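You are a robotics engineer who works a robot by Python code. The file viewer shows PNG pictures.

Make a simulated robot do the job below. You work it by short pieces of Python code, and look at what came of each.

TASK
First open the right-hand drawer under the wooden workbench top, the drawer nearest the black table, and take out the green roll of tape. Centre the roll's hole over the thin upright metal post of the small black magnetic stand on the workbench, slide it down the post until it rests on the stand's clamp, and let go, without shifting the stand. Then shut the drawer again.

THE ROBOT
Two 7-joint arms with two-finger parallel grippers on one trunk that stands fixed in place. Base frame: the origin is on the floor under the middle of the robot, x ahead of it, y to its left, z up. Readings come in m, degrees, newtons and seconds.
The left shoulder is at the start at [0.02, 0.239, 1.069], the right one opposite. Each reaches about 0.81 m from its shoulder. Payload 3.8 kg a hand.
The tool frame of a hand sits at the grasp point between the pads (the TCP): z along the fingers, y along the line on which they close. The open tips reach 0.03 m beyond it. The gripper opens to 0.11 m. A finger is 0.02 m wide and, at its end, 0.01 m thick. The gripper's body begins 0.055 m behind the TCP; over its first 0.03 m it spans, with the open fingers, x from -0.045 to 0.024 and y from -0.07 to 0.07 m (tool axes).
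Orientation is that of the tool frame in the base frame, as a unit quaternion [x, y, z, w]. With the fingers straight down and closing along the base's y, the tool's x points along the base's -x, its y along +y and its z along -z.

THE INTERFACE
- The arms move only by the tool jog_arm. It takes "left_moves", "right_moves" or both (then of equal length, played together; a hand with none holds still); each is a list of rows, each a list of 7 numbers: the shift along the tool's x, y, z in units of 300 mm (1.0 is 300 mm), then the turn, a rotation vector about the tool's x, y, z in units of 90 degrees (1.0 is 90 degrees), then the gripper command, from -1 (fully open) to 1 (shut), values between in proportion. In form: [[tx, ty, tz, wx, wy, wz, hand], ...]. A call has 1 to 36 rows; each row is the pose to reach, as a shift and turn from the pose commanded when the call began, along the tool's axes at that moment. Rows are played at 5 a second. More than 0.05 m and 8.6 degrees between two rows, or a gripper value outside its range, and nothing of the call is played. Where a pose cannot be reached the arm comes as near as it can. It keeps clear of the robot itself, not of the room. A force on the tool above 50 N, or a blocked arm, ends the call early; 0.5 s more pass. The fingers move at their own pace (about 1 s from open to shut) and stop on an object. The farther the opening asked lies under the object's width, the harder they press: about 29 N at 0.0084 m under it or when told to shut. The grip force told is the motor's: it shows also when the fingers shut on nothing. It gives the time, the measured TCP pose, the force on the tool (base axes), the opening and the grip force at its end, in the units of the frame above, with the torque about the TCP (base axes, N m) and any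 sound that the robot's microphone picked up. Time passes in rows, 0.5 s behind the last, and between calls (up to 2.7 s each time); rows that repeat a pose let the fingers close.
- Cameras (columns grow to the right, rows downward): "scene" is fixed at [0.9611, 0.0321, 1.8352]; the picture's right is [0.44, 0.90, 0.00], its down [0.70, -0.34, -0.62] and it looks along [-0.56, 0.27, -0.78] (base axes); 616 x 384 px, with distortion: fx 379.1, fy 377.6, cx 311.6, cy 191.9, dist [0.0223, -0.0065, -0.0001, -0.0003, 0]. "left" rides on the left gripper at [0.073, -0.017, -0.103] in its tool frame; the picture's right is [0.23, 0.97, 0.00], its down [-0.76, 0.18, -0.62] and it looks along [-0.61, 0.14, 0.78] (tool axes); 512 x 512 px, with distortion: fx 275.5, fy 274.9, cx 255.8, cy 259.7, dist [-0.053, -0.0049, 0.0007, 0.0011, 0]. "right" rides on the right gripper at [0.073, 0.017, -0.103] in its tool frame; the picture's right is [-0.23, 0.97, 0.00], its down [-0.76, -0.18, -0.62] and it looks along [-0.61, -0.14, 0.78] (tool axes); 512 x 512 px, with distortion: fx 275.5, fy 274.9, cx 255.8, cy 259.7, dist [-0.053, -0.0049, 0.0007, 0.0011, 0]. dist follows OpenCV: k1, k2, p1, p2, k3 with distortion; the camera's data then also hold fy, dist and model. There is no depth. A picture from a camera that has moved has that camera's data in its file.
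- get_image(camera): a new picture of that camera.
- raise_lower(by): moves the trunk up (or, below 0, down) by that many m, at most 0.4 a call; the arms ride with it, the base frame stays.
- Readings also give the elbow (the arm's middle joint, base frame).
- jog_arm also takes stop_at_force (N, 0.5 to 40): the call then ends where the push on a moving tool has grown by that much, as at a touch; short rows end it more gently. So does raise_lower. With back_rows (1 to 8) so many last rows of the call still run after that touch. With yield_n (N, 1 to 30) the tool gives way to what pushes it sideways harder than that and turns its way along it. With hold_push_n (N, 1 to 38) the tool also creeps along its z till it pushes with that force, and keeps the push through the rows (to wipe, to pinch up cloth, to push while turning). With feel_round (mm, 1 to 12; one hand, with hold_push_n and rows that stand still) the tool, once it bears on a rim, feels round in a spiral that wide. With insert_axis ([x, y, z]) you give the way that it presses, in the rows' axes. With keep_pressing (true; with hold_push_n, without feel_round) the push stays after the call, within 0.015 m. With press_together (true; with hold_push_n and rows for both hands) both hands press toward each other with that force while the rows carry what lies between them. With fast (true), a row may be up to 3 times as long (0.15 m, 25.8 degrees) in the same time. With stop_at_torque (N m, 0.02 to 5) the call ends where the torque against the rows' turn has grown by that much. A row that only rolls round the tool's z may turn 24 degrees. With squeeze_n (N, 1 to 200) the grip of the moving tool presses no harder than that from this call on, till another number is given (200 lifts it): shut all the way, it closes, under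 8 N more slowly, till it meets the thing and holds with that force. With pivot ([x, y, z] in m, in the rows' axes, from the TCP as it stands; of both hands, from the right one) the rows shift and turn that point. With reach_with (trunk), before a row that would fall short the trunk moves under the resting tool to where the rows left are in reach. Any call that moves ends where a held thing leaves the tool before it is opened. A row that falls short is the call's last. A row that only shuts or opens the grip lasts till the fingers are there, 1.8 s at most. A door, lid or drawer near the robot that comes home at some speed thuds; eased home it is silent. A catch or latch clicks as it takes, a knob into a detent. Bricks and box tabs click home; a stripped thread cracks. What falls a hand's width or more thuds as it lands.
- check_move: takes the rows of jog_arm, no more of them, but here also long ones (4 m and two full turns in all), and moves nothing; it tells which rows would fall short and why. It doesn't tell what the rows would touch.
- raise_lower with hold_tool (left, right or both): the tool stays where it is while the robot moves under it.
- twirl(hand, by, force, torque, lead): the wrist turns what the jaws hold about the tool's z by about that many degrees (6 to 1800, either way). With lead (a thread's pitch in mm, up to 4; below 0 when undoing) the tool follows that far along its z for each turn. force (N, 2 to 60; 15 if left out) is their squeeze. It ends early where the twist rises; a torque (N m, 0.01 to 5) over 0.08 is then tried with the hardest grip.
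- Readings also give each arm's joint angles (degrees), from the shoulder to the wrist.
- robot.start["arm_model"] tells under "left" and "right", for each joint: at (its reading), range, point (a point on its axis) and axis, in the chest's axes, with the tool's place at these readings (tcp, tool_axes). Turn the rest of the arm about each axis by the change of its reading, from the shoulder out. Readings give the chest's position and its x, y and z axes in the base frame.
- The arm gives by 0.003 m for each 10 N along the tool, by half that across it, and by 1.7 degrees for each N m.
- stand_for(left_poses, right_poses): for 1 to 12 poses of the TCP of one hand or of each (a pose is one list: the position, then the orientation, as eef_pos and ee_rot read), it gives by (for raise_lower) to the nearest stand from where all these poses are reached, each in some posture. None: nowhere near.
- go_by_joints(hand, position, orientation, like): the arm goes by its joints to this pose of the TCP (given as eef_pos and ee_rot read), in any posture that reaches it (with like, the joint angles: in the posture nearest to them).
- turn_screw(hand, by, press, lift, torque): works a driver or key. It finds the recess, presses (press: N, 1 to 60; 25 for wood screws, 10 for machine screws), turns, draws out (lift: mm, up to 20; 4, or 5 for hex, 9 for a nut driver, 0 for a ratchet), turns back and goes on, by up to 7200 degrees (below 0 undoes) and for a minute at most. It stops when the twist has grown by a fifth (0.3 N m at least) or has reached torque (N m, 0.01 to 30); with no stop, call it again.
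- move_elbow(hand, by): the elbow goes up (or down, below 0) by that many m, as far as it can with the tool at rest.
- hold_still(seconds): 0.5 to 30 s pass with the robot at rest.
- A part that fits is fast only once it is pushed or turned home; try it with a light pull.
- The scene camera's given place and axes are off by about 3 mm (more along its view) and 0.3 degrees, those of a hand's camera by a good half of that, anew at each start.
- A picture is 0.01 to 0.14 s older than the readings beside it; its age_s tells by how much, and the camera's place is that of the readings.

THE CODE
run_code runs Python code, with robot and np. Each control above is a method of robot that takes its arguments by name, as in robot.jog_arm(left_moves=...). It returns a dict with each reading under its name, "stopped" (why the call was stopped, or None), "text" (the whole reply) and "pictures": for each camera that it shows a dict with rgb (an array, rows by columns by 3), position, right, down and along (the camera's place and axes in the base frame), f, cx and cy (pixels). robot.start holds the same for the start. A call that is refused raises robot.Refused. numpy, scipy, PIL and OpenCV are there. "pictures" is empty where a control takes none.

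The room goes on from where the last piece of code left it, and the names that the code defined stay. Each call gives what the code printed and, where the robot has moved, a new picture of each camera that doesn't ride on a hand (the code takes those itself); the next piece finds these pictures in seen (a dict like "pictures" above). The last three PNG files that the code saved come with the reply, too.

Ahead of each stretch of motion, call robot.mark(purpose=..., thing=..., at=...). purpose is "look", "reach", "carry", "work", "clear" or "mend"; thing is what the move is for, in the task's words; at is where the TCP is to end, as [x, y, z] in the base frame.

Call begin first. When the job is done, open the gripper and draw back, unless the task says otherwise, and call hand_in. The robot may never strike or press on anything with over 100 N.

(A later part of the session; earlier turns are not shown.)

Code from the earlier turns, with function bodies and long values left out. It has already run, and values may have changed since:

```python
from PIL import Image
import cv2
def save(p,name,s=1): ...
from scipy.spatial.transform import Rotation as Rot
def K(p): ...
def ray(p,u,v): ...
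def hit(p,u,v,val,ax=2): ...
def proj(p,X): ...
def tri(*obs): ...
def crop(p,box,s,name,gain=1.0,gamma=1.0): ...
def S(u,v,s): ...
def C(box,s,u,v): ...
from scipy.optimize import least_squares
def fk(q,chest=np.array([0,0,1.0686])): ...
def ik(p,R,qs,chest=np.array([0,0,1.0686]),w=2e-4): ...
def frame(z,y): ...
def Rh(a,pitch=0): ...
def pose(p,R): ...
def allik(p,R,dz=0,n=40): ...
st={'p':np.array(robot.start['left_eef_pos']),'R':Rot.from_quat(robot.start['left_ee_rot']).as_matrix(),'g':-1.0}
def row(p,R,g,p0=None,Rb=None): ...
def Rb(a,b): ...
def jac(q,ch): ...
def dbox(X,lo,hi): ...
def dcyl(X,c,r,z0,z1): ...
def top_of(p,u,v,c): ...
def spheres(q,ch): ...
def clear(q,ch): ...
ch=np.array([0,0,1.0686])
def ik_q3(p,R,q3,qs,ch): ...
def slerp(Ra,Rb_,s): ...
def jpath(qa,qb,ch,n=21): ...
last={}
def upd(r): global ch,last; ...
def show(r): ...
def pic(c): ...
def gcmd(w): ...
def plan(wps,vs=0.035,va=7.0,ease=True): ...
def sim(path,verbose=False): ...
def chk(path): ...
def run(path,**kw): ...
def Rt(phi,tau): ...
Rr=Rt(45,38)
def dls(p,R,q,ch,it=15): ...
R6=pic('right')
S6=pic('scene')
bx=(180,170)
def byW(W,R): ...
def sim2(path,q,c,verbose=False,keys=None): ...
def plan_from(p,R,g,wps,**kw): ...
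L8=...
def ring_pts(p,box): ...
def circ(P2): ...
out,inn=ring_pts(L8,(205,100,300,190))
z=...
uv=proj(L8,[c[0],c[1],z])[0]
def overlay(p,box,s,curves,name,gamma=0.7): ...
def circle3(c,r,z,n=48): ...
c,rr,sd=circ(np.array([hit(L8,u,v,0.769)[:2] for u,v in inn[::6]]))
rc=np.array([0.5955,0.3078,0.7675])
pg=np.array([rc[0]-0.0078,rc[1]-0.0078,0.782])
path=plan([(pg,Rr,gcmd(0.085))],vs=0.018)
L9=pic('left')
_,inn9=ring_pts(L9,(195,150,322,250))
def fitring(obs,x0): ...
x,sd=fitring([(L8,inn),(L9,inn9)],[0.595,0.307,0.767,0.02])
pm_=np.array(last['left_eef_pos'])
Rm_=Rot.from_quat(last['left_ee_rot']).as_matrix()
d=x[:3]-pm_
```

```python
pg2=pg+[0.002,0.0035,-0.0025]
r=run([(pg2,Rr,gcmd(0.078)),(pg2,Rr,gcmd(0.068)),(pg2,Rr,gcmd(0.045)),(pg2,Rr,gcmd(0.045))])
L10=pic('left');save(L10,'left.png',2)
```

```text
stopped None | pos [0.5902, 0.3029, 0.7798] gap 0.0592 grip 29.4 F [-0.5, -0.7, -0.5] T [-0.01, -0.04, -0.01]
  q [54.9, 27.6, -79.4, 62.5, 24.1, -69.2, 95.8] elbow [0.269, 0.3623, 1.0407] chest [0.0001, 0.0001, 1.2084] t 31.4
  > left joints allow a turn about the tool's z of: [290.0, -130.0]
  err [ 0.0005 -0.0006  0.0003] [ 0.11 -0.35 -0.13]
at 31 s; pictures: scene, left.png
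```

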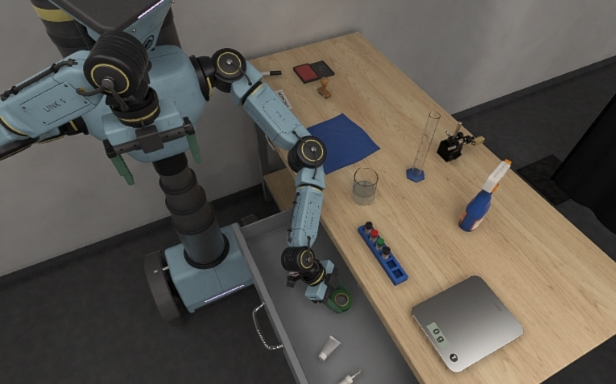

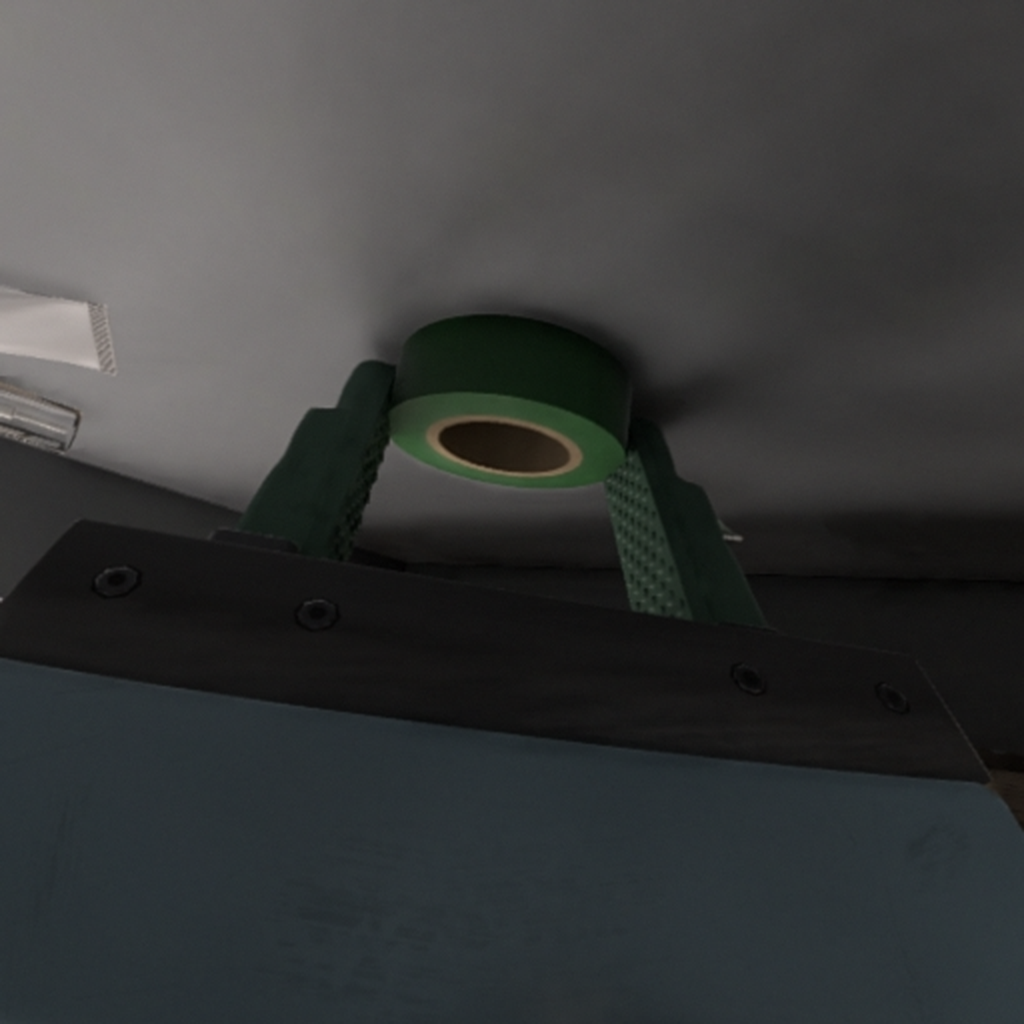

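```python
L10=pic('left')
pm_=np.array(last['left_eef_pos']);Rm_=Rot.from_quat(last['left_ee_rot']).as_matrix()
def core_pts(p,box):
    a=p['rgb'].astype(float);x0,y0,x1,y1=box;s=4
    sub=cv2.resize(a[y0:y1,x0:x1],None,fx=s,fy=s,interpolation=cv2.INTER_CUBIC)
    m=(cv2.GaussianBlur(sub[...,0]-sub[...,1],(0,0),2)>-7).astype(np.uint8)
    n,lab=cv2.connectedComponents(m);k=lab[lab.shape[0]//2,lab.shape[1]//2]
    cs,_=cv2.findContours((lab==k).astype(np.uint8),cv2.RETR_EXTERNAL,cv2.CHAIN_APPROX_NONE)
    return (cs[0][:,0]+.5)/s-.5+[x0,y0]
cp10=core_pts(L10,(205,200,300,245))
for z in [0.7647,0.7655,0.7665]:
    print(z,circ(np.array([hit(L10,u,v,z)[:2] for u,v in cp10[::6]])))
c,rr,_=circ(np.array([hit(L10,u,v,0.7655)[:2] for u,v in cp10[::6]]))
overlay(L10,(160,130,360,300),5,[circle3(c,0.0303,0.7655),circle3(c,0.0162,0.7655),circle3(c,0.0303,0.7465)],'a.png')
roll_tool=Rm_.T@(np.r_[c,0.7655]-pm_);n_tool=Rm_.T@[0,0,1.];print(roll_tool,n_tool)
_sph=spheres
HOLD=[True]
def spheres(q,c):
    X,r=_sph(q,c)
    if HOLD[0]:
        p,R,_=fk(q,c);X=np.vstack([X,p+R@(roll_tool-0.0095*n_tool)]);r=np.r_[r,0.032]
    return X,r
post=np.array([0.346,0.852,1.037])
Rs=Rt(38,38)
def tcp_for(top,R): return np.array(top)-R@roll_tool
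over=tcp_for(post+[0,0,0.075],Rs);print(over)
gg=st['g']
path=plan([(pg2+[-0.018,-0.028,0.075],Rr,gg),([0.50,0.30,1.04],Rr,gg),([0.30,0.53,1.14],Rr,gg),([0.24,0.72,1.15],Rs,gg),(over,Rs,gg)],vs=0.033)
print(len(path));sim2(path,np.array(last['left_joint angles']),ch,True);chk(path)
```

```text
0.7647 (array([0.6025, 0.312 ]), np.float64(0.021203548339685845), np.float64(0.00013917283384405372))
0.7655 (array([0.6012, 0.3104]), np.float64(0.020882889763661504), np.float64(0.0001370681407046296))
0.7665 (array([0.5996, 0.3084]), np.float64(0.020482066543624364), np.float64(0.00013443727428035955))
[-0.0014 -0.0024  0.0194] [-0.6202 -0.003  -0.7845]
[0.3343 0.8459 1.1264]
32
[0.588 0.298 0.79 ] [ 55.  28. -79.  65.  25. -72.  96.] 0.0 [0.27 0.37 1.04] {'bench': 0.0, 'under': 0.049, 'glass': 0.07, 'dfront': 0.052, 'handle': 0.076}
[0.583 0.287 0.811] [ 57.  29. -79.  70.  25. -76.  97.] 0.0 [0.27 0.37 1.05] {'bench': 0.007, 'under': 0.06, 'glass': 0.067, 'dfront': 0.041, 'handle': 0.073}
[0.576 0.277 0.841] [ 58.  31. -78.  77.  26. -81.  97.] 0.0 [0.27 0.38 1.06] {'bench': 0.021, 'under': 0.071, 'glass': 0.064, 'dfront': 0.036}
[0.567 0.276 0.87 ] [ 60.  34. -77.  83.  28. -86.  97.] 0.0 [0.27 0.39 1.07] {'bench': 0.021, 'under': 0.073, 'glass': 0.063, 'dfront': 0.052}
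[0.558 0.277 0.903] [ 62.  36. -76.  89.  30. -91.  97.] 0.0 [0.27 0.41 1.08] {'bench': 0.019, 'under': 0.072, 'glass': 0.065, 'dfront': 0.078}
[0.547 0.28  0.937] [ 64.  39. -74.  95.  32. -95.  96.] 0.0 [0.26 0.42 1.1 ] {'bench': 0.023, 'under': 0.071, 'glass': 0.07}
[0.536 0.284 0.97 ] [ 66.  41. -73. 100.  35. -99.  96.] 0.0 [0.26 0.43 1.11] {'bench': 0.039, 'glass': 0.077}
[0.524 0.29  1.001] [  68.   44.  -71.  105.   37. -103.   96.] 0.0 [0.26 0.44 1.12] {'bench': 0.058}
[0.511 0.295 1.026] [  69.   46.  -69.  109.   40. -106.   95.] 0.0 [0.25 0.45 1.13] {'bench': 0.078}
[0.497 0.302 1.044] [  70.   48.  -68.  112.   42. -109.   95.] 0.0 [0.25 0.46 1.14] {}
[0.48  0.312 1.058] [  71.   51.  -66.  116.   44. -110.   96.] 0.0 [0.24 0.47 1.15] {}
[0.461 0.327 1.072] [  71.   55.  -65.  121.   47. -112.   95.] 0.0 [0.22 0.49 1.15] {}
[0.439 0.347 1.085] [  71.   60.  -62.  125.   49. -112.   95.] 0.0 [0.2  0.51 1.16] {}
[0.417 0.369 1.097] [  71.   67.  -60.  129.   53. -111.   94.] 0.0 [0.17 0.52 1.17] {}
[0.393 0.395 1.108] [  71.   74.  -58.  133.   56. -109.   92.] 0.0 [0.13 0.54 1.19] {'glass': 0.069}
[0.371 0.422 1.118] [  70.   82.  -56.  135.   59. -105.   89.] 0.0 [0.09 0.55 1.2 ] {'glass': 0.065}
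[0.349 0.45  1.126] [ 70.  90. -55. 136.  63. -99.  85.] 0.0 [0.05 0.56 1.22] {'glass': 0.07}
[0.329 0.479 1.132] [ 70.  99. -55. 137.  65. -93.  81.] 0.0 [0.   0.56 1.23] {'glass': 0.076}
[0.312 0.507 1.137] [ 70. 106. -56. 135.  68. -87.  76.] 0.0 [-0.04  0.56  1.25] {}
[0.298 0.534 1.14 ] [ 71. 112. -58. 133.  69. -82.  70.] 0.0 [-0.07  0.55  1.25] {}
[0.285 0.563 1.143] [ 72. 117. -60. 131.  71. -76.  63.] 0.0 [-0.09  0.54  1.26] {}
[0.272 0.593 1.145] [ 73. 121. -63. 127.  74. -71.  55.] 0.0 [-0.11  0.53  1.26] {}
[0.26  0.625 1.147] [ 74. 123. -65. 121.  77. -68.  47.] 0.0 [-0.12  0.52  1.26] {'cyl': 0.074}
[0.25  0.657 1.149] [ 75. 124. -67. 116.  80. -65.  38.] 0.0 [-0.13  0.52  1.26] {'cyl': 0.07}
[0.243 0.688 1.15 ] [ 75. 124. -68. 109.  83. -63.  30.] 0.0 [-0.13  0.52  1.26] {'cyl': 0.073}
[0.24  0.717 1.15 ] [ 76. 123. -68. 102.  86. -62.  23.] 0.0 [-0.12  0.53  1.26] {'cyl': 0.073}
[0.244 0.744 1.149] [ 76. 120. -69.  95.  87. -62.  18.] 0.0 [-0.11  0.53  1.25] {'cyl': 0.072}
[0.256 0.77  1.146] [ 75. 115. -68.  87.  88. -61.  13.] 0.0 [-0.09  0.54  1.25] {'cyl': 0.07}
[0.276 0.796 1.141] [ 75. 110. -67.  78.  88. -62.   9.] 0.0 [-0.06  0.55  1.24] {'cyl': 0.071}
[0.301 0.82  1.134] [ 74. 102. -65.  68.  87. -62.   4.] 0.0001 [-0.02  0.56  1.23] {'cyl': 0.066}
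[0.323 0.838 1.129] [ 74.  96. -62.  58.  85. -63.  -0.] 0.0 [0.02 0.56 1.22] {'cyl': 0.058}
[0.334 0.846 1.126] [ 75.  92. -60.  52.  83. -64.  -3.] 0.0 [0.04 0.56 1.22] {'cyl': 0.057}
end q [ 75.  92. -60.  52.  83. -64.  -3.] err 0.0001 elbow [0.039 0.562 1.219] {'bench': 0.0, 'under': 0.049, 'glass': 0.063, 'cyl': 0.057, 'spray': 0.179, 'rhand': 0.129, 'dfront': 0.036, 'dside': 0.119, 'handle': 0.073}
every row is in reach
at 31 s; pictures: scene, a.png
```

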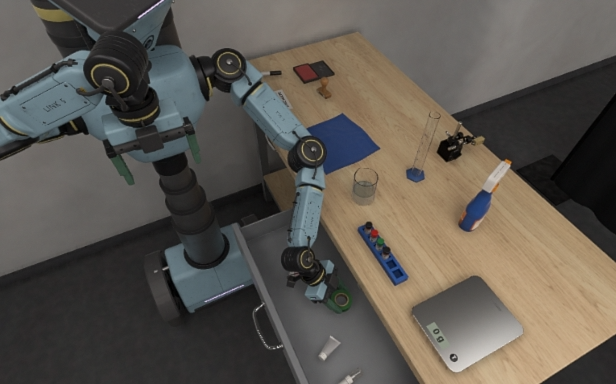

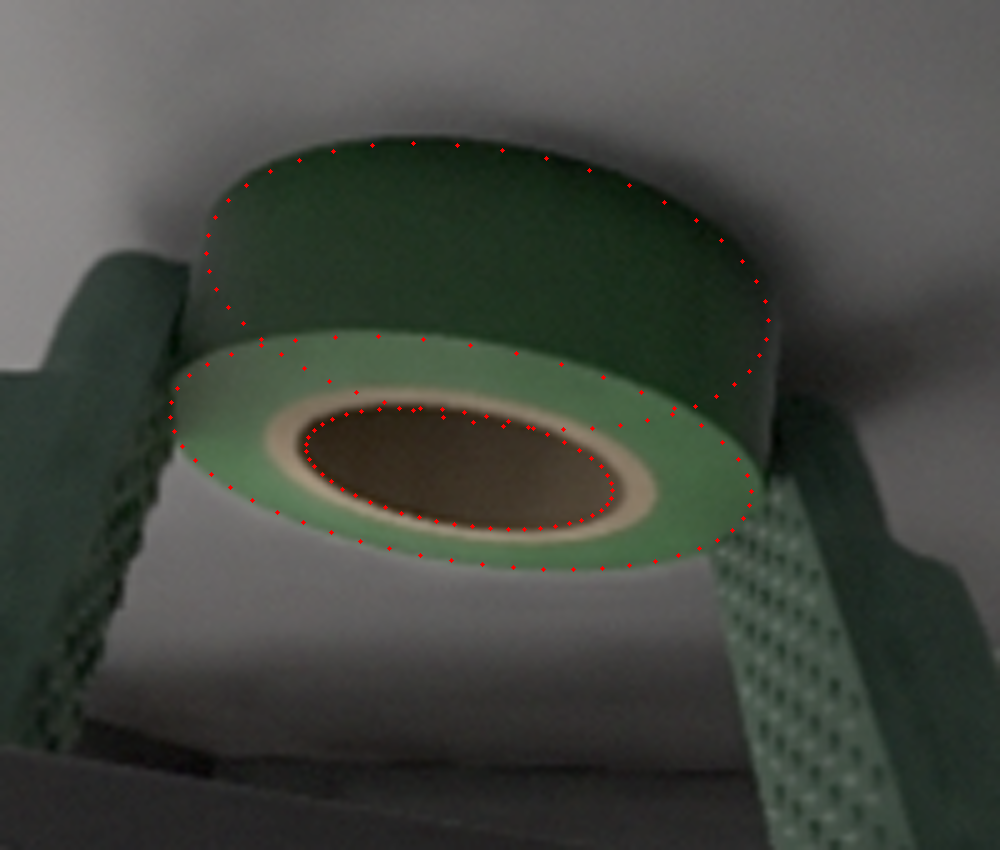

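```python
S_before=pic('scene')
robot.mark(purpose='carry',thing='green roll of tape',at=over.tolist())
r=run(path)
L11=pic('left');save(L11,'left.png',2);S11=pic('scene');crop(S11,(400,50,520,180),8,'a.png',gamma=0.7)
```

```text
stopped None | pos [0.3331, 0.8456, 1.1266] gap 0.0592 grip 28.8 F [0.3, -0.6, 0.0] T [0.01, 0.03, 0.02]
  q [79.7, 92.3, -65.2, 53.1, 82.7, -63.7, -2.0] elbow [0.0358, 0.5642, 1.2208] chest [-0.0003, -0.0011, 1.2103] t 38.4
  > left joints allow a turn about the tool's z of: [170.0, -170.0]
  err [-0.0012 -0.0003  0.0002] [ 0.22 -0.1   0.21]
at 38 s; pictures: scene, left.png, a.png
```

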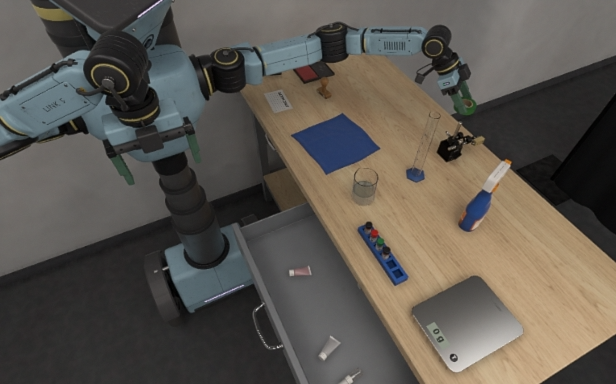

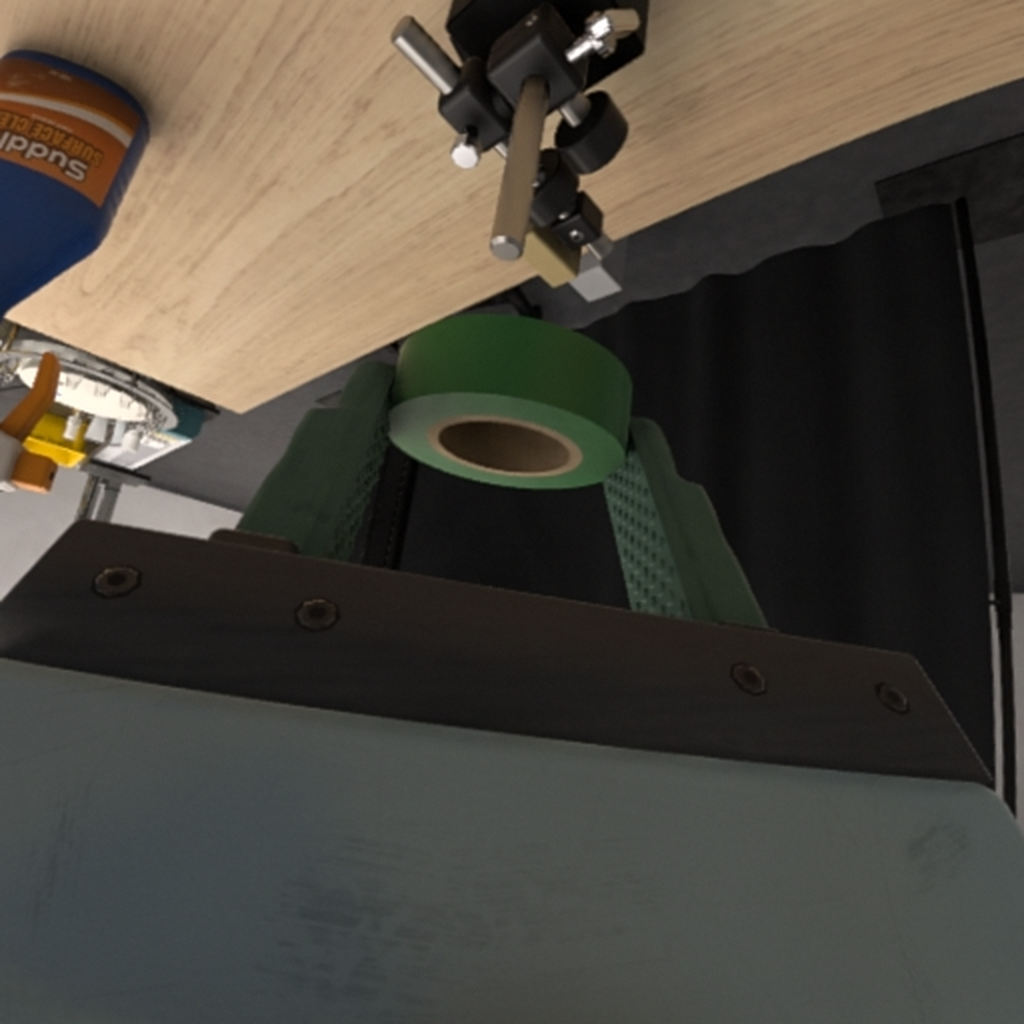

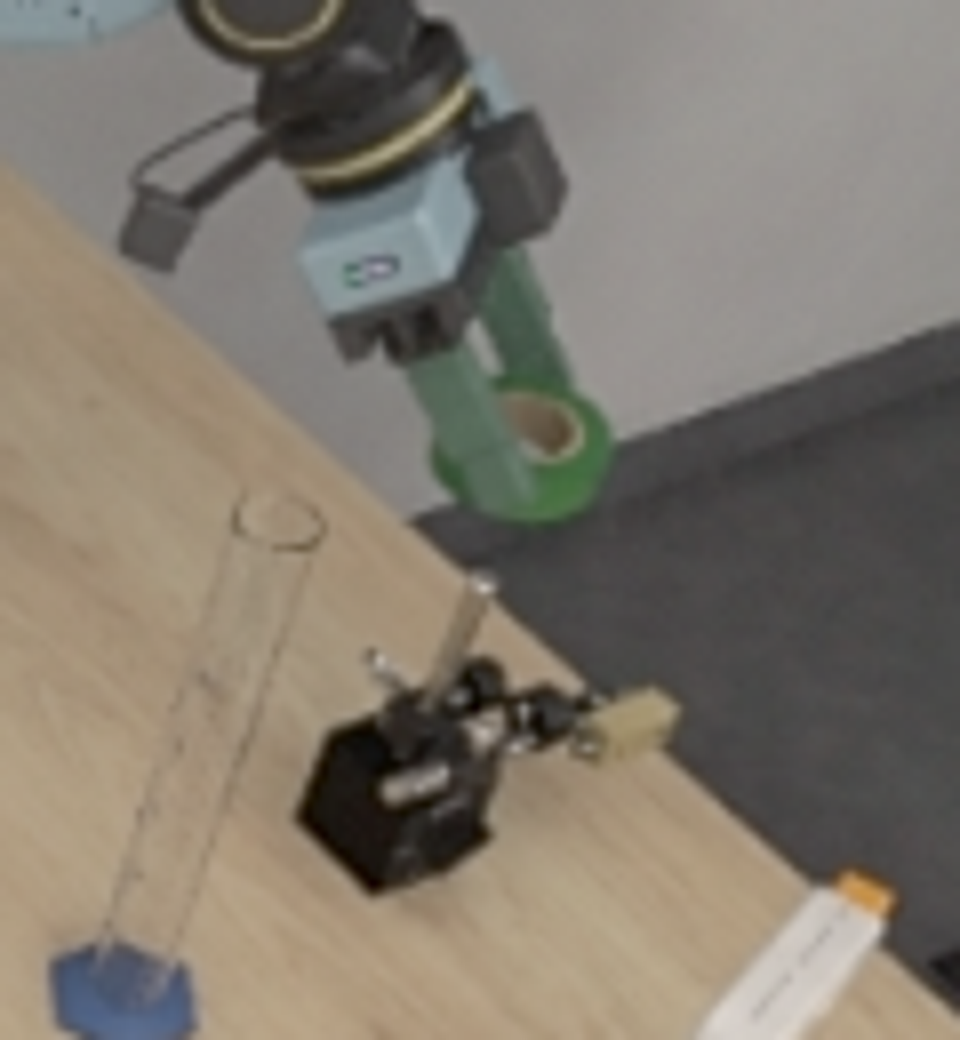

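```python
L11=pic('left')
def avg(c,n=6):
    ps_=[pic(c) for _ in range(n)];p=dict(ps_[-1]);p['rgb']=np.mean([q['rgb'] for q in ps_],0).round().astype(np.uint8);return p
S11=avg('scene');L11=avg('left',3)
pm_=np.array(last['left_eef_pos']);Rm_=Rot.from_quat(last['left_ee_rot']).as_matrix()
rt=pm_+Rm_@roll_tool;print('roll top',rt,'in scene',proj(S11,rt),'seen',C((400,50),8,535,425))
X,e=tri((S11,*C((400,50),8,482,584)),(L11,*S(506,248,2)));print('post top',X,e)
print('clamp top',top_of(L11,*S(535,88,2),X[:2]))
print('wing',tri((S11,*C((400,50),8,374,659)),(L11,*S(612,25,2))))
print('knob',tri((S11,*C((400,50),8,480,680)),(L11,*S(592,133,2))))
print('screw',tri((S11,*C((400,50),8,483,730)),(L11,*S(465,156,2))))
print('rod end',tri((S11,*C((400,50),8,390,792)),(L11,*S(403,31,2))))
crop(L11,(180,0,340,160),6,'a.png',gamma=0.6);crop(S11,(425,85,495,170),12,'b.png',gamma=0.6)
```

```text
roll top [0.3448 0.8518 1.1123] in scene [[468.0273 103.2021]] seen (466.4375, 102.6875)
post top [0.3515 0.8429 1.0471] [0.0018206168243416012, 0.0018206168243417322]
clamp top [0.3508 0.8437 0.9837]
wing (array([0.3192, 0.8399, 0.9824]), [0.002204969230884983, 0.0022049692308847377])
knob (array([0.3466, 0.8701, 0.9801]), [0.00023201554020120367, 0.00023201554020101054])
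screw (array([0.3799, 0.8409, 0.9943]), [0.002127910938468208, 0.00212791093846818])
rod end (array([0.3776, 0.8053, 0.9731]), [0.0025880951065050967, 0.002588095106505343])
at 38 s; pictures: a.png, b.png
```

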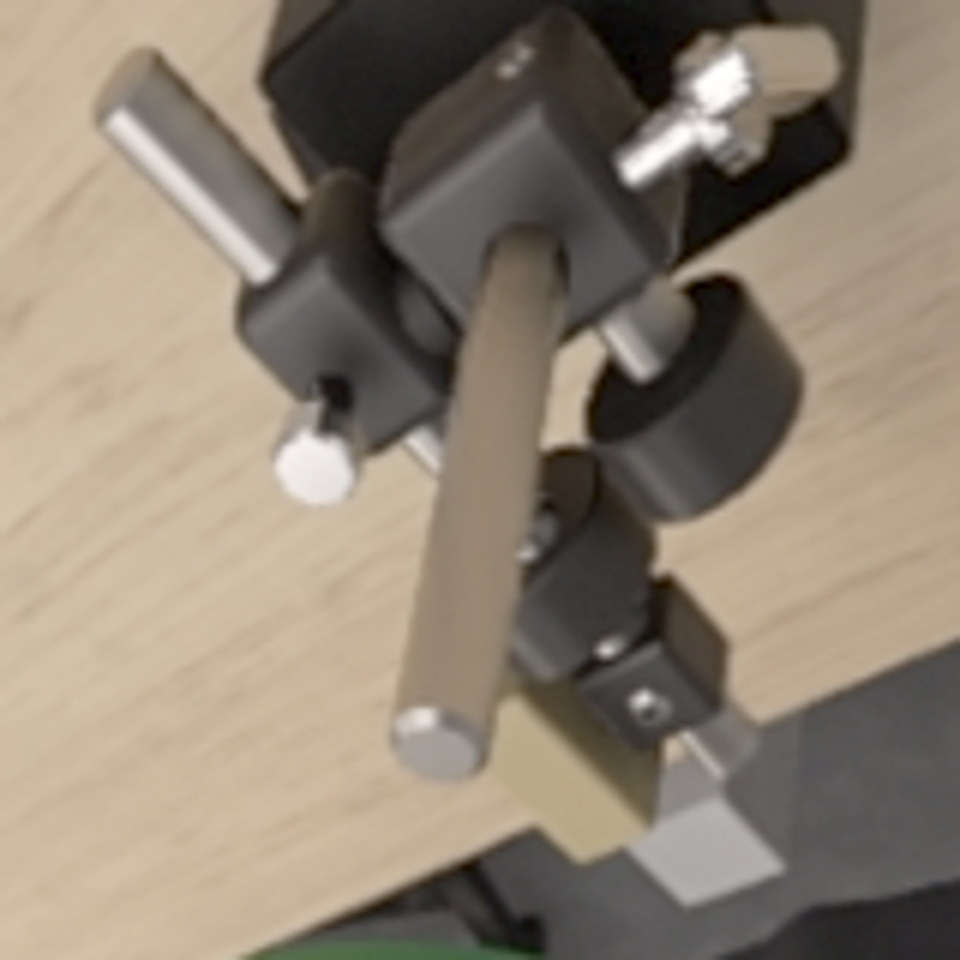

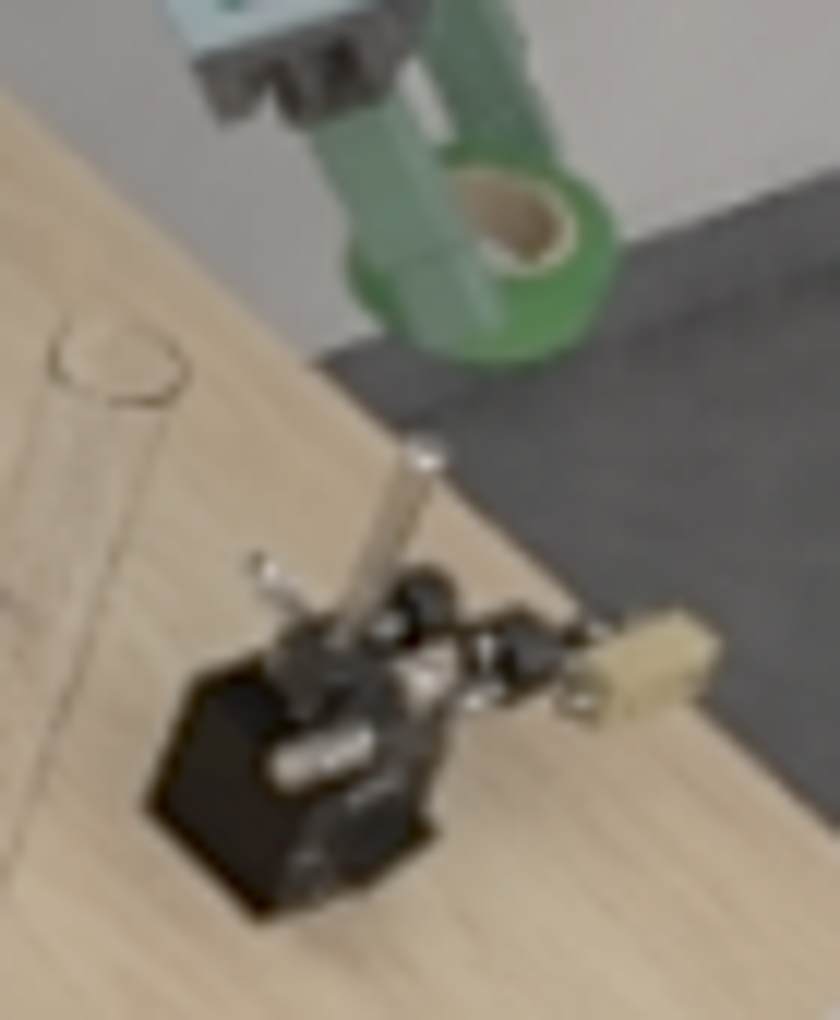

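```python
bias=proj(S11,rt)[0]-np.array(C((425,85),12,503,218));print(bias)
def Sb(u,v): return tuple(np.array(C((425,85),12,u,v))+bias)
X,e=tri((S11,*Sb(423,455)),(L11,*C((180,0),6,440,748)));print('post top',X,e)
print('post dia',np.linalg.norm(hit(L11,*C((180,0),6,391,735),X[2])-hit(L11,*C((180,0),6,490,752),X[2])))
post=X.copy()
a1=tcp_for(post+[0,0,0.05],Rs);a2=tcp_for(post+[0,0,0.019+0.008],Rs)
path=plan([(a1,Rs,gg),(a2,Rs,gg)],vs=0.012)
robot.mark(purpose='carry',thing='green roll of tape',at=tcp_for([post[0],post[1],1.005],Rs).tolist())
r=run(path)
L12=avg('left',3);S12=avg('scene');crop(L12,(170,0,350,250),4,'a.png',gamma=0.6);crop(S12,(425,85,495,170),12,'b.png',gamma=0.6)
```

```text
[1.569  0.4938]
post top [0.3541 0.8461 1.0453] [0.0006388822439258309, 0.0006388822439257918]
post dia 0.01006841962034611
stopped None | pos [0.3429, 0.8397, 1.0884] gap 0.0592 grip 29.2 F [1.0, -0.2, 0.0] T [-0.01, 0.0, 0.02]
  q [74.8, 93.0, -70.4, 55.3, 87.7, -56.0, 0.7] elbow [0.0315, 0.5619, 1.2158] chest [-0.0003, -0.0011, 1.2102] t 40.0
  > left joints allow a turn about the tool's z of: [170.0, -170.0]
  err [ 0.0005 -0.0003  0.0017] [ 0.12 -0.13  0.18]
at 40 s; pictures: scene, a.png, b.png
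```

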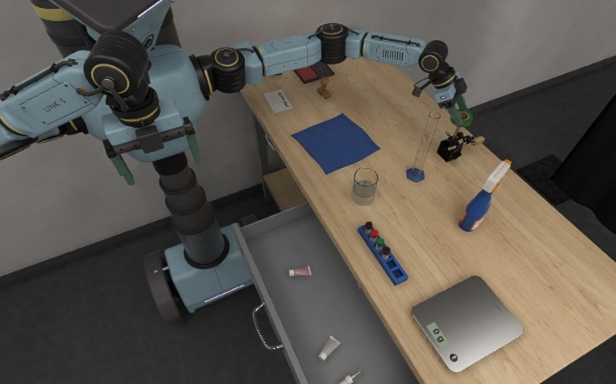

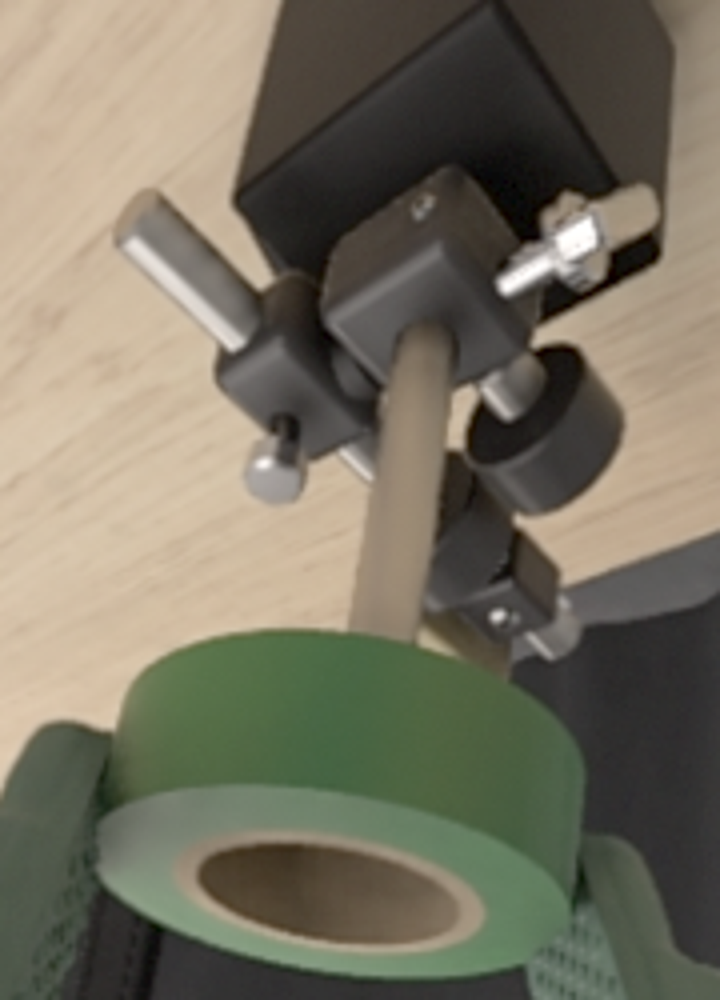

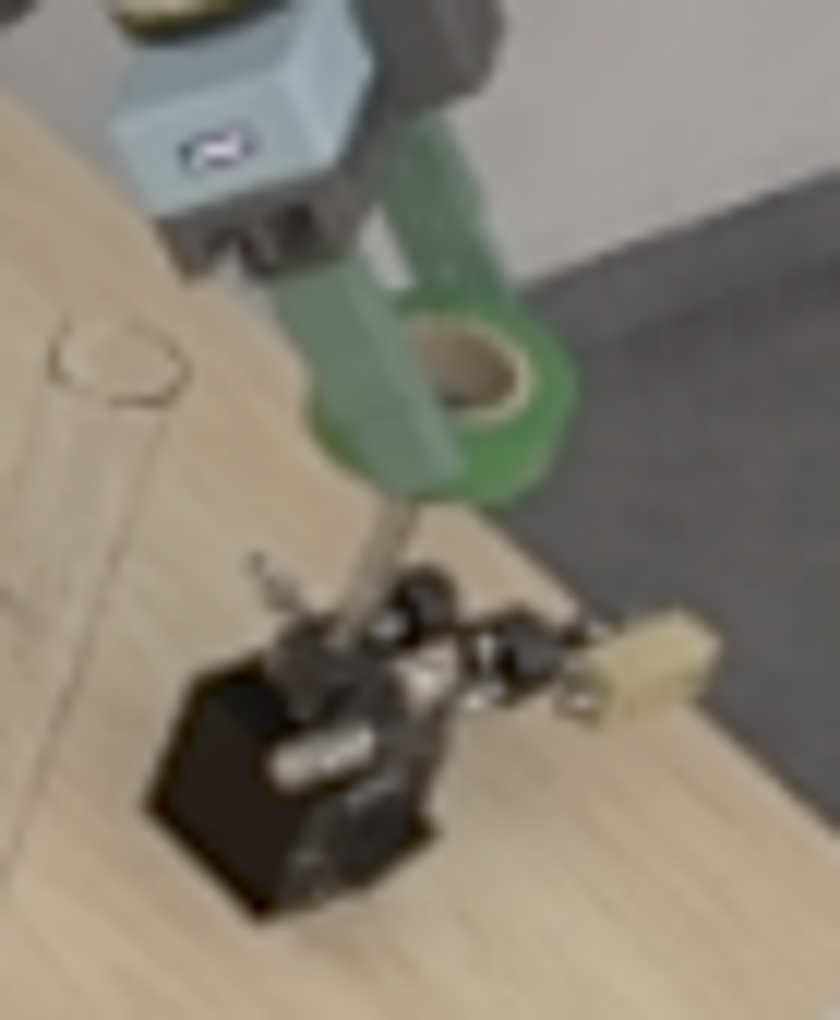

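```python
A=lambda u,v:(L11,*C((180,0),6,u,v));B=lambda u,v:(L12,*C((170,0),4,u,v))
F={'set screw':((515,62),(424,207)),'block corner near':((537,105),(441,243)),'block corner right':((385,228),(325,320)),'block corner left':((668,265),(529,345)),
'screw head':((313,470),(273,480)),'wing top':((722,88),(575,238)),'rod end':((128,85),(138,218)),'small':((650,706),(503,617)),'knob top':((655,478),(522,487)),'side block corner':((325,258),(291,335)),'post foot':((528,225),(425,322))}
for k,(a,b) in F.items(): print(k,tri(A(*a),B(*b)))
print('wing',tri((S11,*Sb(260,565)),A(722,88),B(575,238)))
print('screw',tri((S11,*Sb(432,668)),A(313,470),B(273,480)))
pm_=np.array(last['left_eef_pos']);Rm_=Rot.from_quat(last['left_ee_rot']).as_matrix()
rt=pm_+Rm_@roll_tool;print('roll top',rt)
ax=np.array([[rt[0],rt[1],z] for z in np.arange(0.98,rt[2],0.004)])
overlay(L12,(170,0,350,250),4,[ax,circle3(rt,0.031,0.99),circle3(rt,0.0165,0.981)],'a.png')
```

```text
set screw (array([0.3433, 0.8313, 0.9723]), [0.0005921747204499706, 0.0005921747204498914])
block corner near (array([0.3405, 0.8329, 0.9797]), [0.0006036146987405851, 0.0006036146987403751])
block corner right (array([0.3633, 0.8337, 0.9787]), [0.0004665381960339258, 0.00046653819603396164])
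block corner left (array([0.3416, 0.857 , 0.9758]), [0.0004320032053046775, 0.0004320032053048241])
screw head (array([0.3848, 0.8459, 0.9895]), [0.000680392135068545, 0.0006803921350685077])
wing top (array([0.3237, 0.8415, 0.9817]), [0.000350796939690909, 0.00035079693969102465])
rod end (array([0.3787, 0.8073, 0.9726]), [0.00044467505211780894, 0.0004446750521177284])
small (array([0.3818, 0.9103, 0.9777]), [0.0003487469482373763, 0.00034874694823739755])
knob top (array([0.3517, 0.8717, 0.9876]), [0.000956538978547275, 0.0009565389785472697])
side block corner (array([0.3709, 0.8326, 0.9783]), [0.0012925358343603903, 0.00129253583436032])
post foot (array([0.3501, 0.8424, 0.9792]), [0.00012936055891638114, 0.00012936055891631007])
wing (array([0.3228, 0.8404, 0.9833]), [0.00041887567637877523, 0.0005144018779467906, 0.00031939720939572425])
screw (array([0.3822, 0.8444, 0.9929]), [0.0010236352790084547, 0.0008073862492553502, 0.0009702917248366362])
roll top [0.3547 0.8459 1.0741]
at 40 s; pictures: a.png
```

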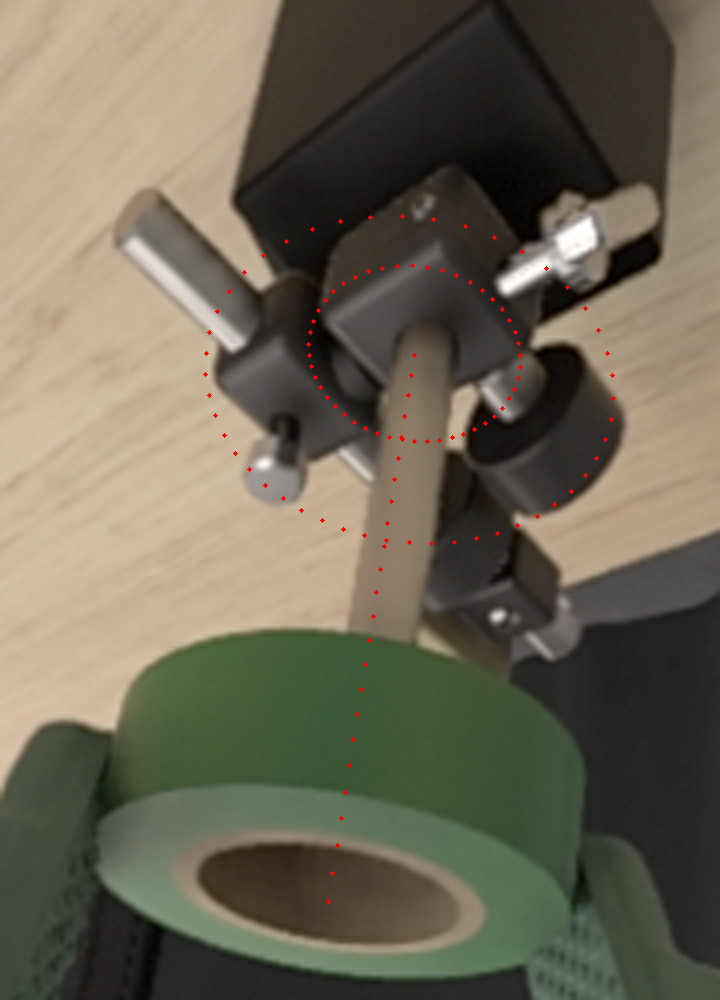

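```python
pc=np.array([0.3525,0.846])
a3=tcp_for([pc[0],pc[1],1.06],Rs);a4=tcp_for([pc[0],pc[1],1.001+0.019],Rs)
r=run(plan([(a3,Rs,gg),(a4,Rs,gg)],vs=0.005,ease=False),stop_at_force=3)
L13=avg('left',3);S13=avg('scene');crop(S13,(425,85,495,170),12,'b.png',gamma=0.6)
pm_=np.array(last['left_eef_pos']);Rm_=Rot.from_quat(last['left_ee_rot']).as_matrix()
rt=pm_+Rm_@roll_tool;print('roll top',rt)
ax=np.array([[rt[0],rt[1],z] for z in np.arange(rt[2],1.046,0.002)])
overlay(L13,(170,60,350,310),4,[ax],'a.png')
```

```text
stopped None | pos [0.3411, 0.8393, 1.0356] gap 0.0592 grip 28.9 F [-0.9, -0.1, -0.9] T [-0.02, 0.03, 0.04]
  q [69.1, 93.4, -77.1, 55.9, 95.0, -45.9, 0.8] elbow [0.0306, 0.5582, 1.2132] chest [-0.0002, -0.001, 1.2102] t 42.7
  > left joints allow a turn about the tool's z of: [170.0, -170.0]
  err [ 0.0003 -0.0006  0.0012] [ 0.12 -0.13  0.18]
roll top [0.3529 0.8455 1.0213]
at 43 s; pictures: scene, b.png, a.png
```

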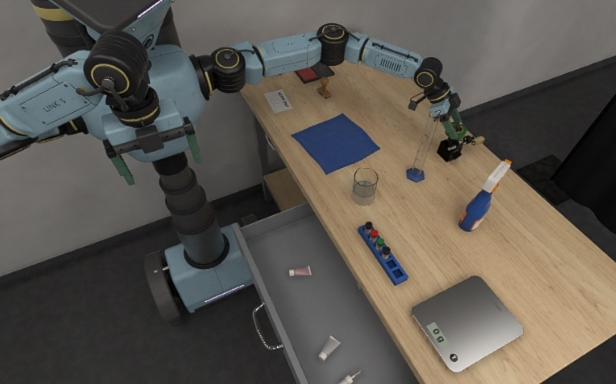

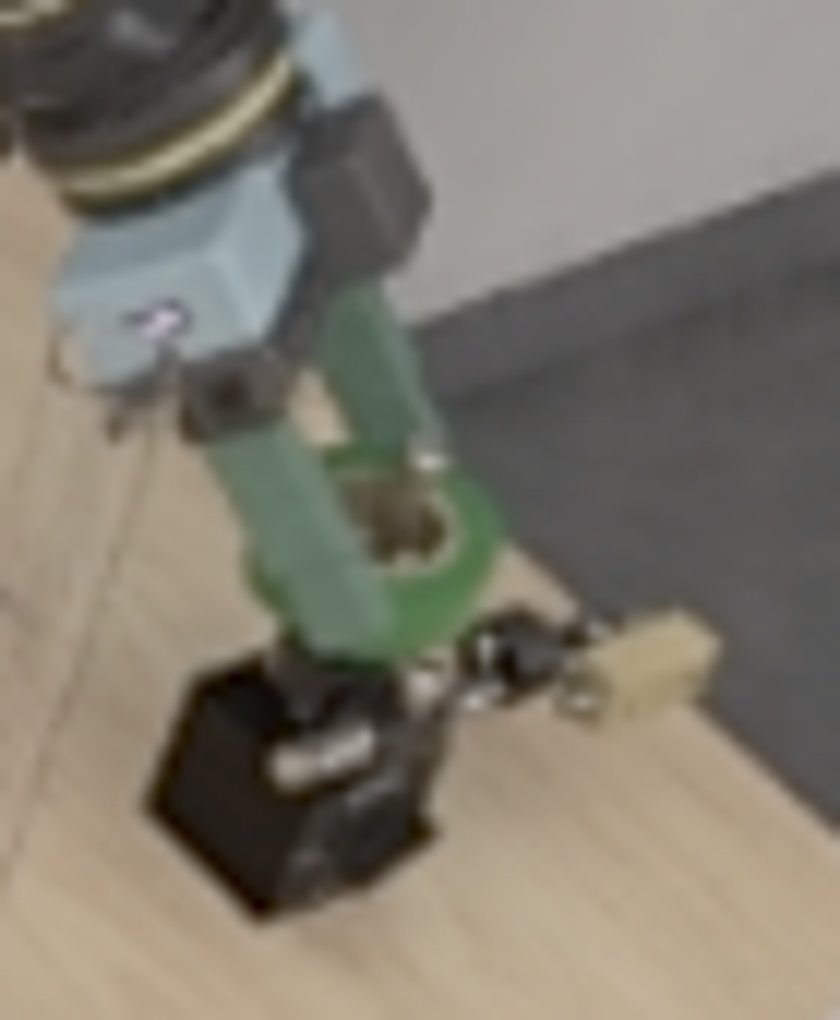

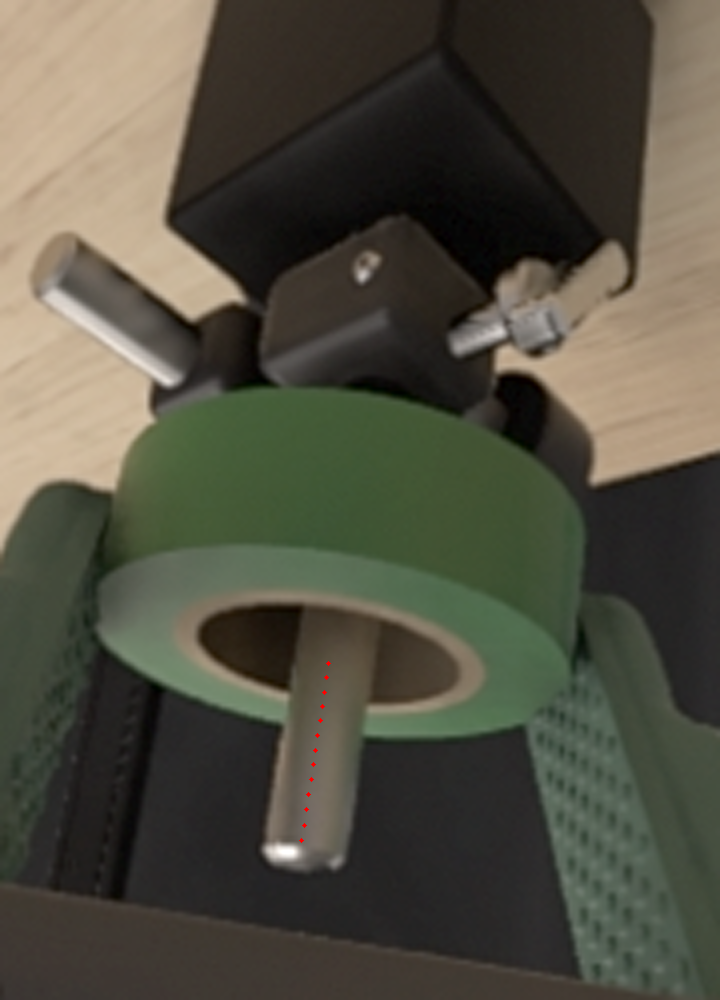

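```python
D=lambda u,v:(L13,*C((170,60),4,u,v))
print('post top',tri(A(440,748),D(305,860)),'wing',tri(A(722,88),D(535,340)),'corner',tri(A(537,105),D(385,315)))
a5=tcp_for([pc[0],pc[1],0.977+0.019],Rs)
r=run(plan([(a5,Rs,gg)],vs=0.0014,ease=False),stop_at_force=2)
pm_=np.array(last['left_eef_pos']);Rm_=Rot.from_quat(last['left_ee_rot']).as_matrix()
rt=pm_+Rm_@roll_tool;print('roll top',rt,'bottom',rt[2]-0.019)
L14=avg('left',3);S14=avg('scene');crop(S14,(425,85,495,170),12,'b.png',gamma=0.6);crop(L14,(170,60,350,310),4,'a.png',gamma=0.6)
```

```text
post top (array([0.3519, 0.8451, 1.0479]), [0.0004188953765332579, 0.0004188953765332474]) wing (array([0.3208, 0.8384, 0.9886]), [0.0004160565084662471, 0.0004160565084660976]) corner (array([0.3399, 0.8325, 0.9812]), [0.000521244777540699, 0.0005212447775404694])
stopped stopped in row 9 (left hand): the force on the tool changed by as much as was asked; the commanded pose now lies on the row's line, as far along as the tool got | pos [0.3398, 0.8388, 1.0271] gap 0.0592 grip 29.1 F [0.0, -0.5, 0.1] T [0.02, -0.05, 0.01]
  q [68.1, 93.1, -78.0, 55.7, 96.1, -44.4, 0.6] elbow [0.0324, 0.5622, 1.2144] chest [-0.0004, -0.0012, 1.2102] t 44.9
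  > left joints allow a turn about the tool's z of: [170.0, -170.0]
  > stopped in row 9 (left hand): the force on the tool changed by as much as was asked; the commanded pose now lies on the row's line, as far along as the tool got
roll top [0.3516 0.845  1.0128] bottom 0.9937577820064952
at 45 s; pictures: scene, b.png, a.png
```

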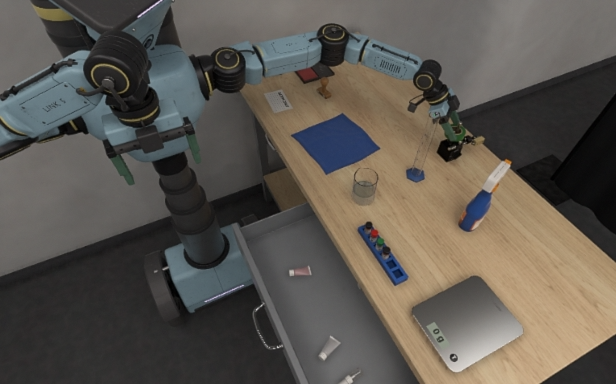

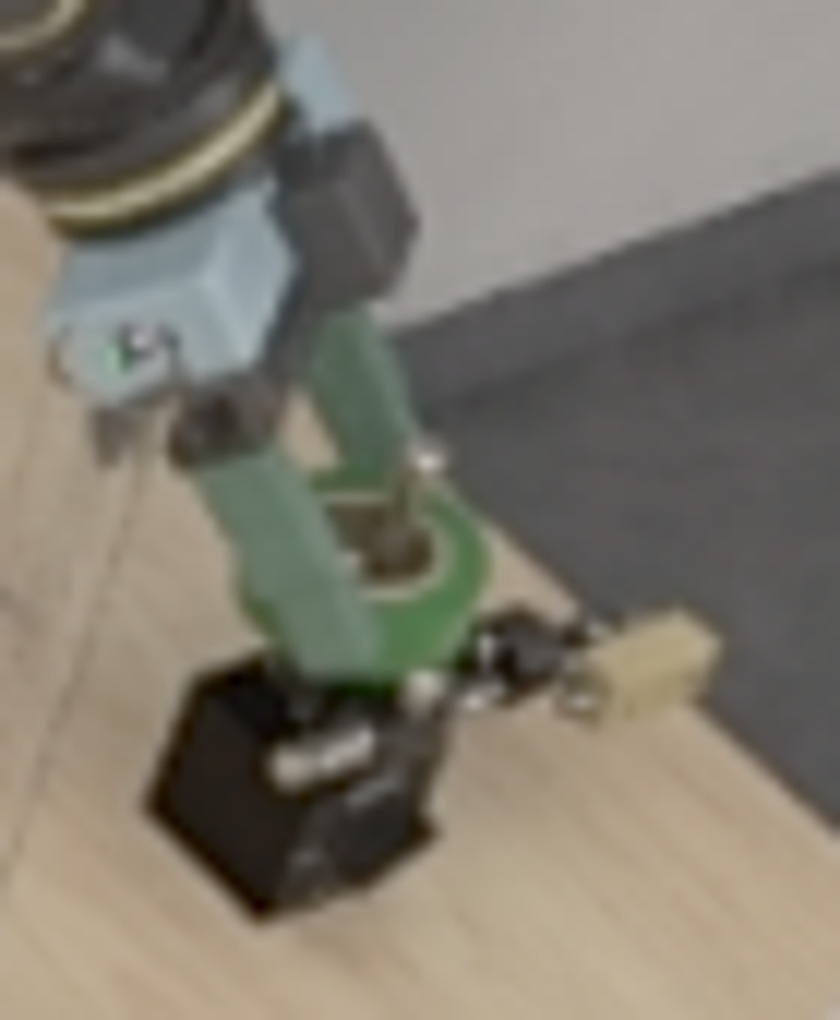

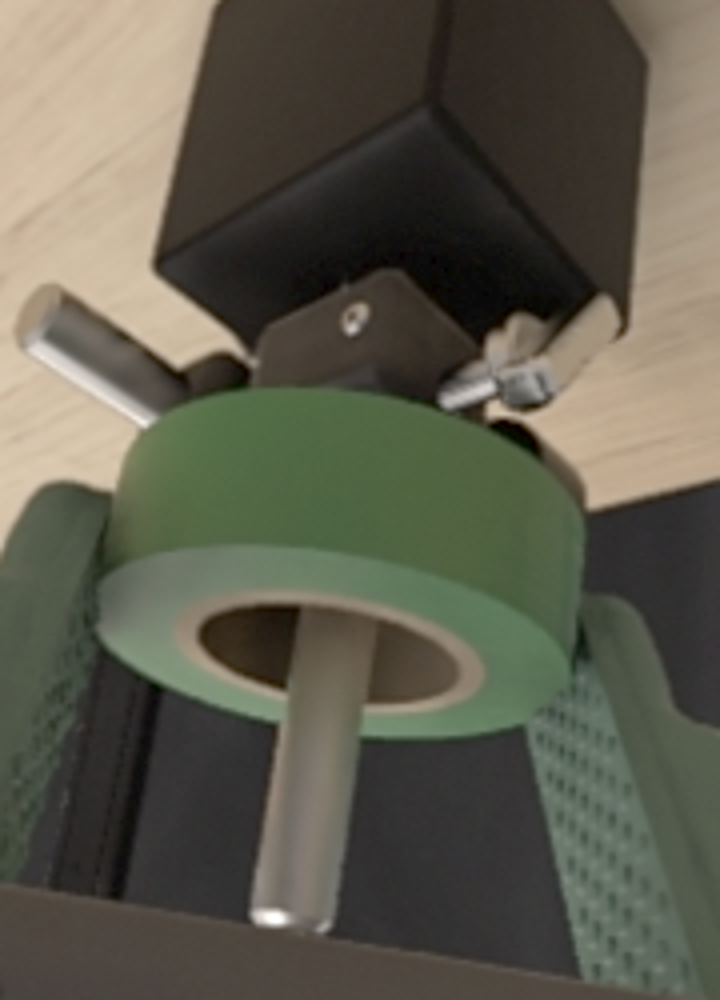

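```python
robot.mark(purpose='clear',thing='green roll of tape',at=[0.27,0.78,1.11])
p_=st['p'];R_=st['R']
r=run([(p_,R_,gcmd(0.064)),(p_,R_,gcmd(0.075)),(p_,R_,gcmd(0.09))])
L15=avg('left',3);S15=avg('scene');crop(S15,(425,85,495,170),12,'b.png',gamma=0.6);crop(L15,(130,60,390,310),4,'a.png',gamma=0.6)
```

```text
stopped None | pos [0.3399, 0.8388, 1.027] gap 0.0901 grip 0.0 F [-0.2, -0.5, 0.2] T [0.02, -0.01, 0.0]
  q [68.1, 93.2, -78.0, 55.7, 96.1, -44.3, 0.6] elbow [0.0324, 0.5622, 1.2144] chest [-0.0003, -0.0011, 1.2102] t 46.3
  > left joints allow a turn about the tool's z of: [170.0, -170.0]
  err [ 0.0001  0.     -0.0001] [0. 0. 0.]
at 46 s; pictures: scene, b.png, a.png
```

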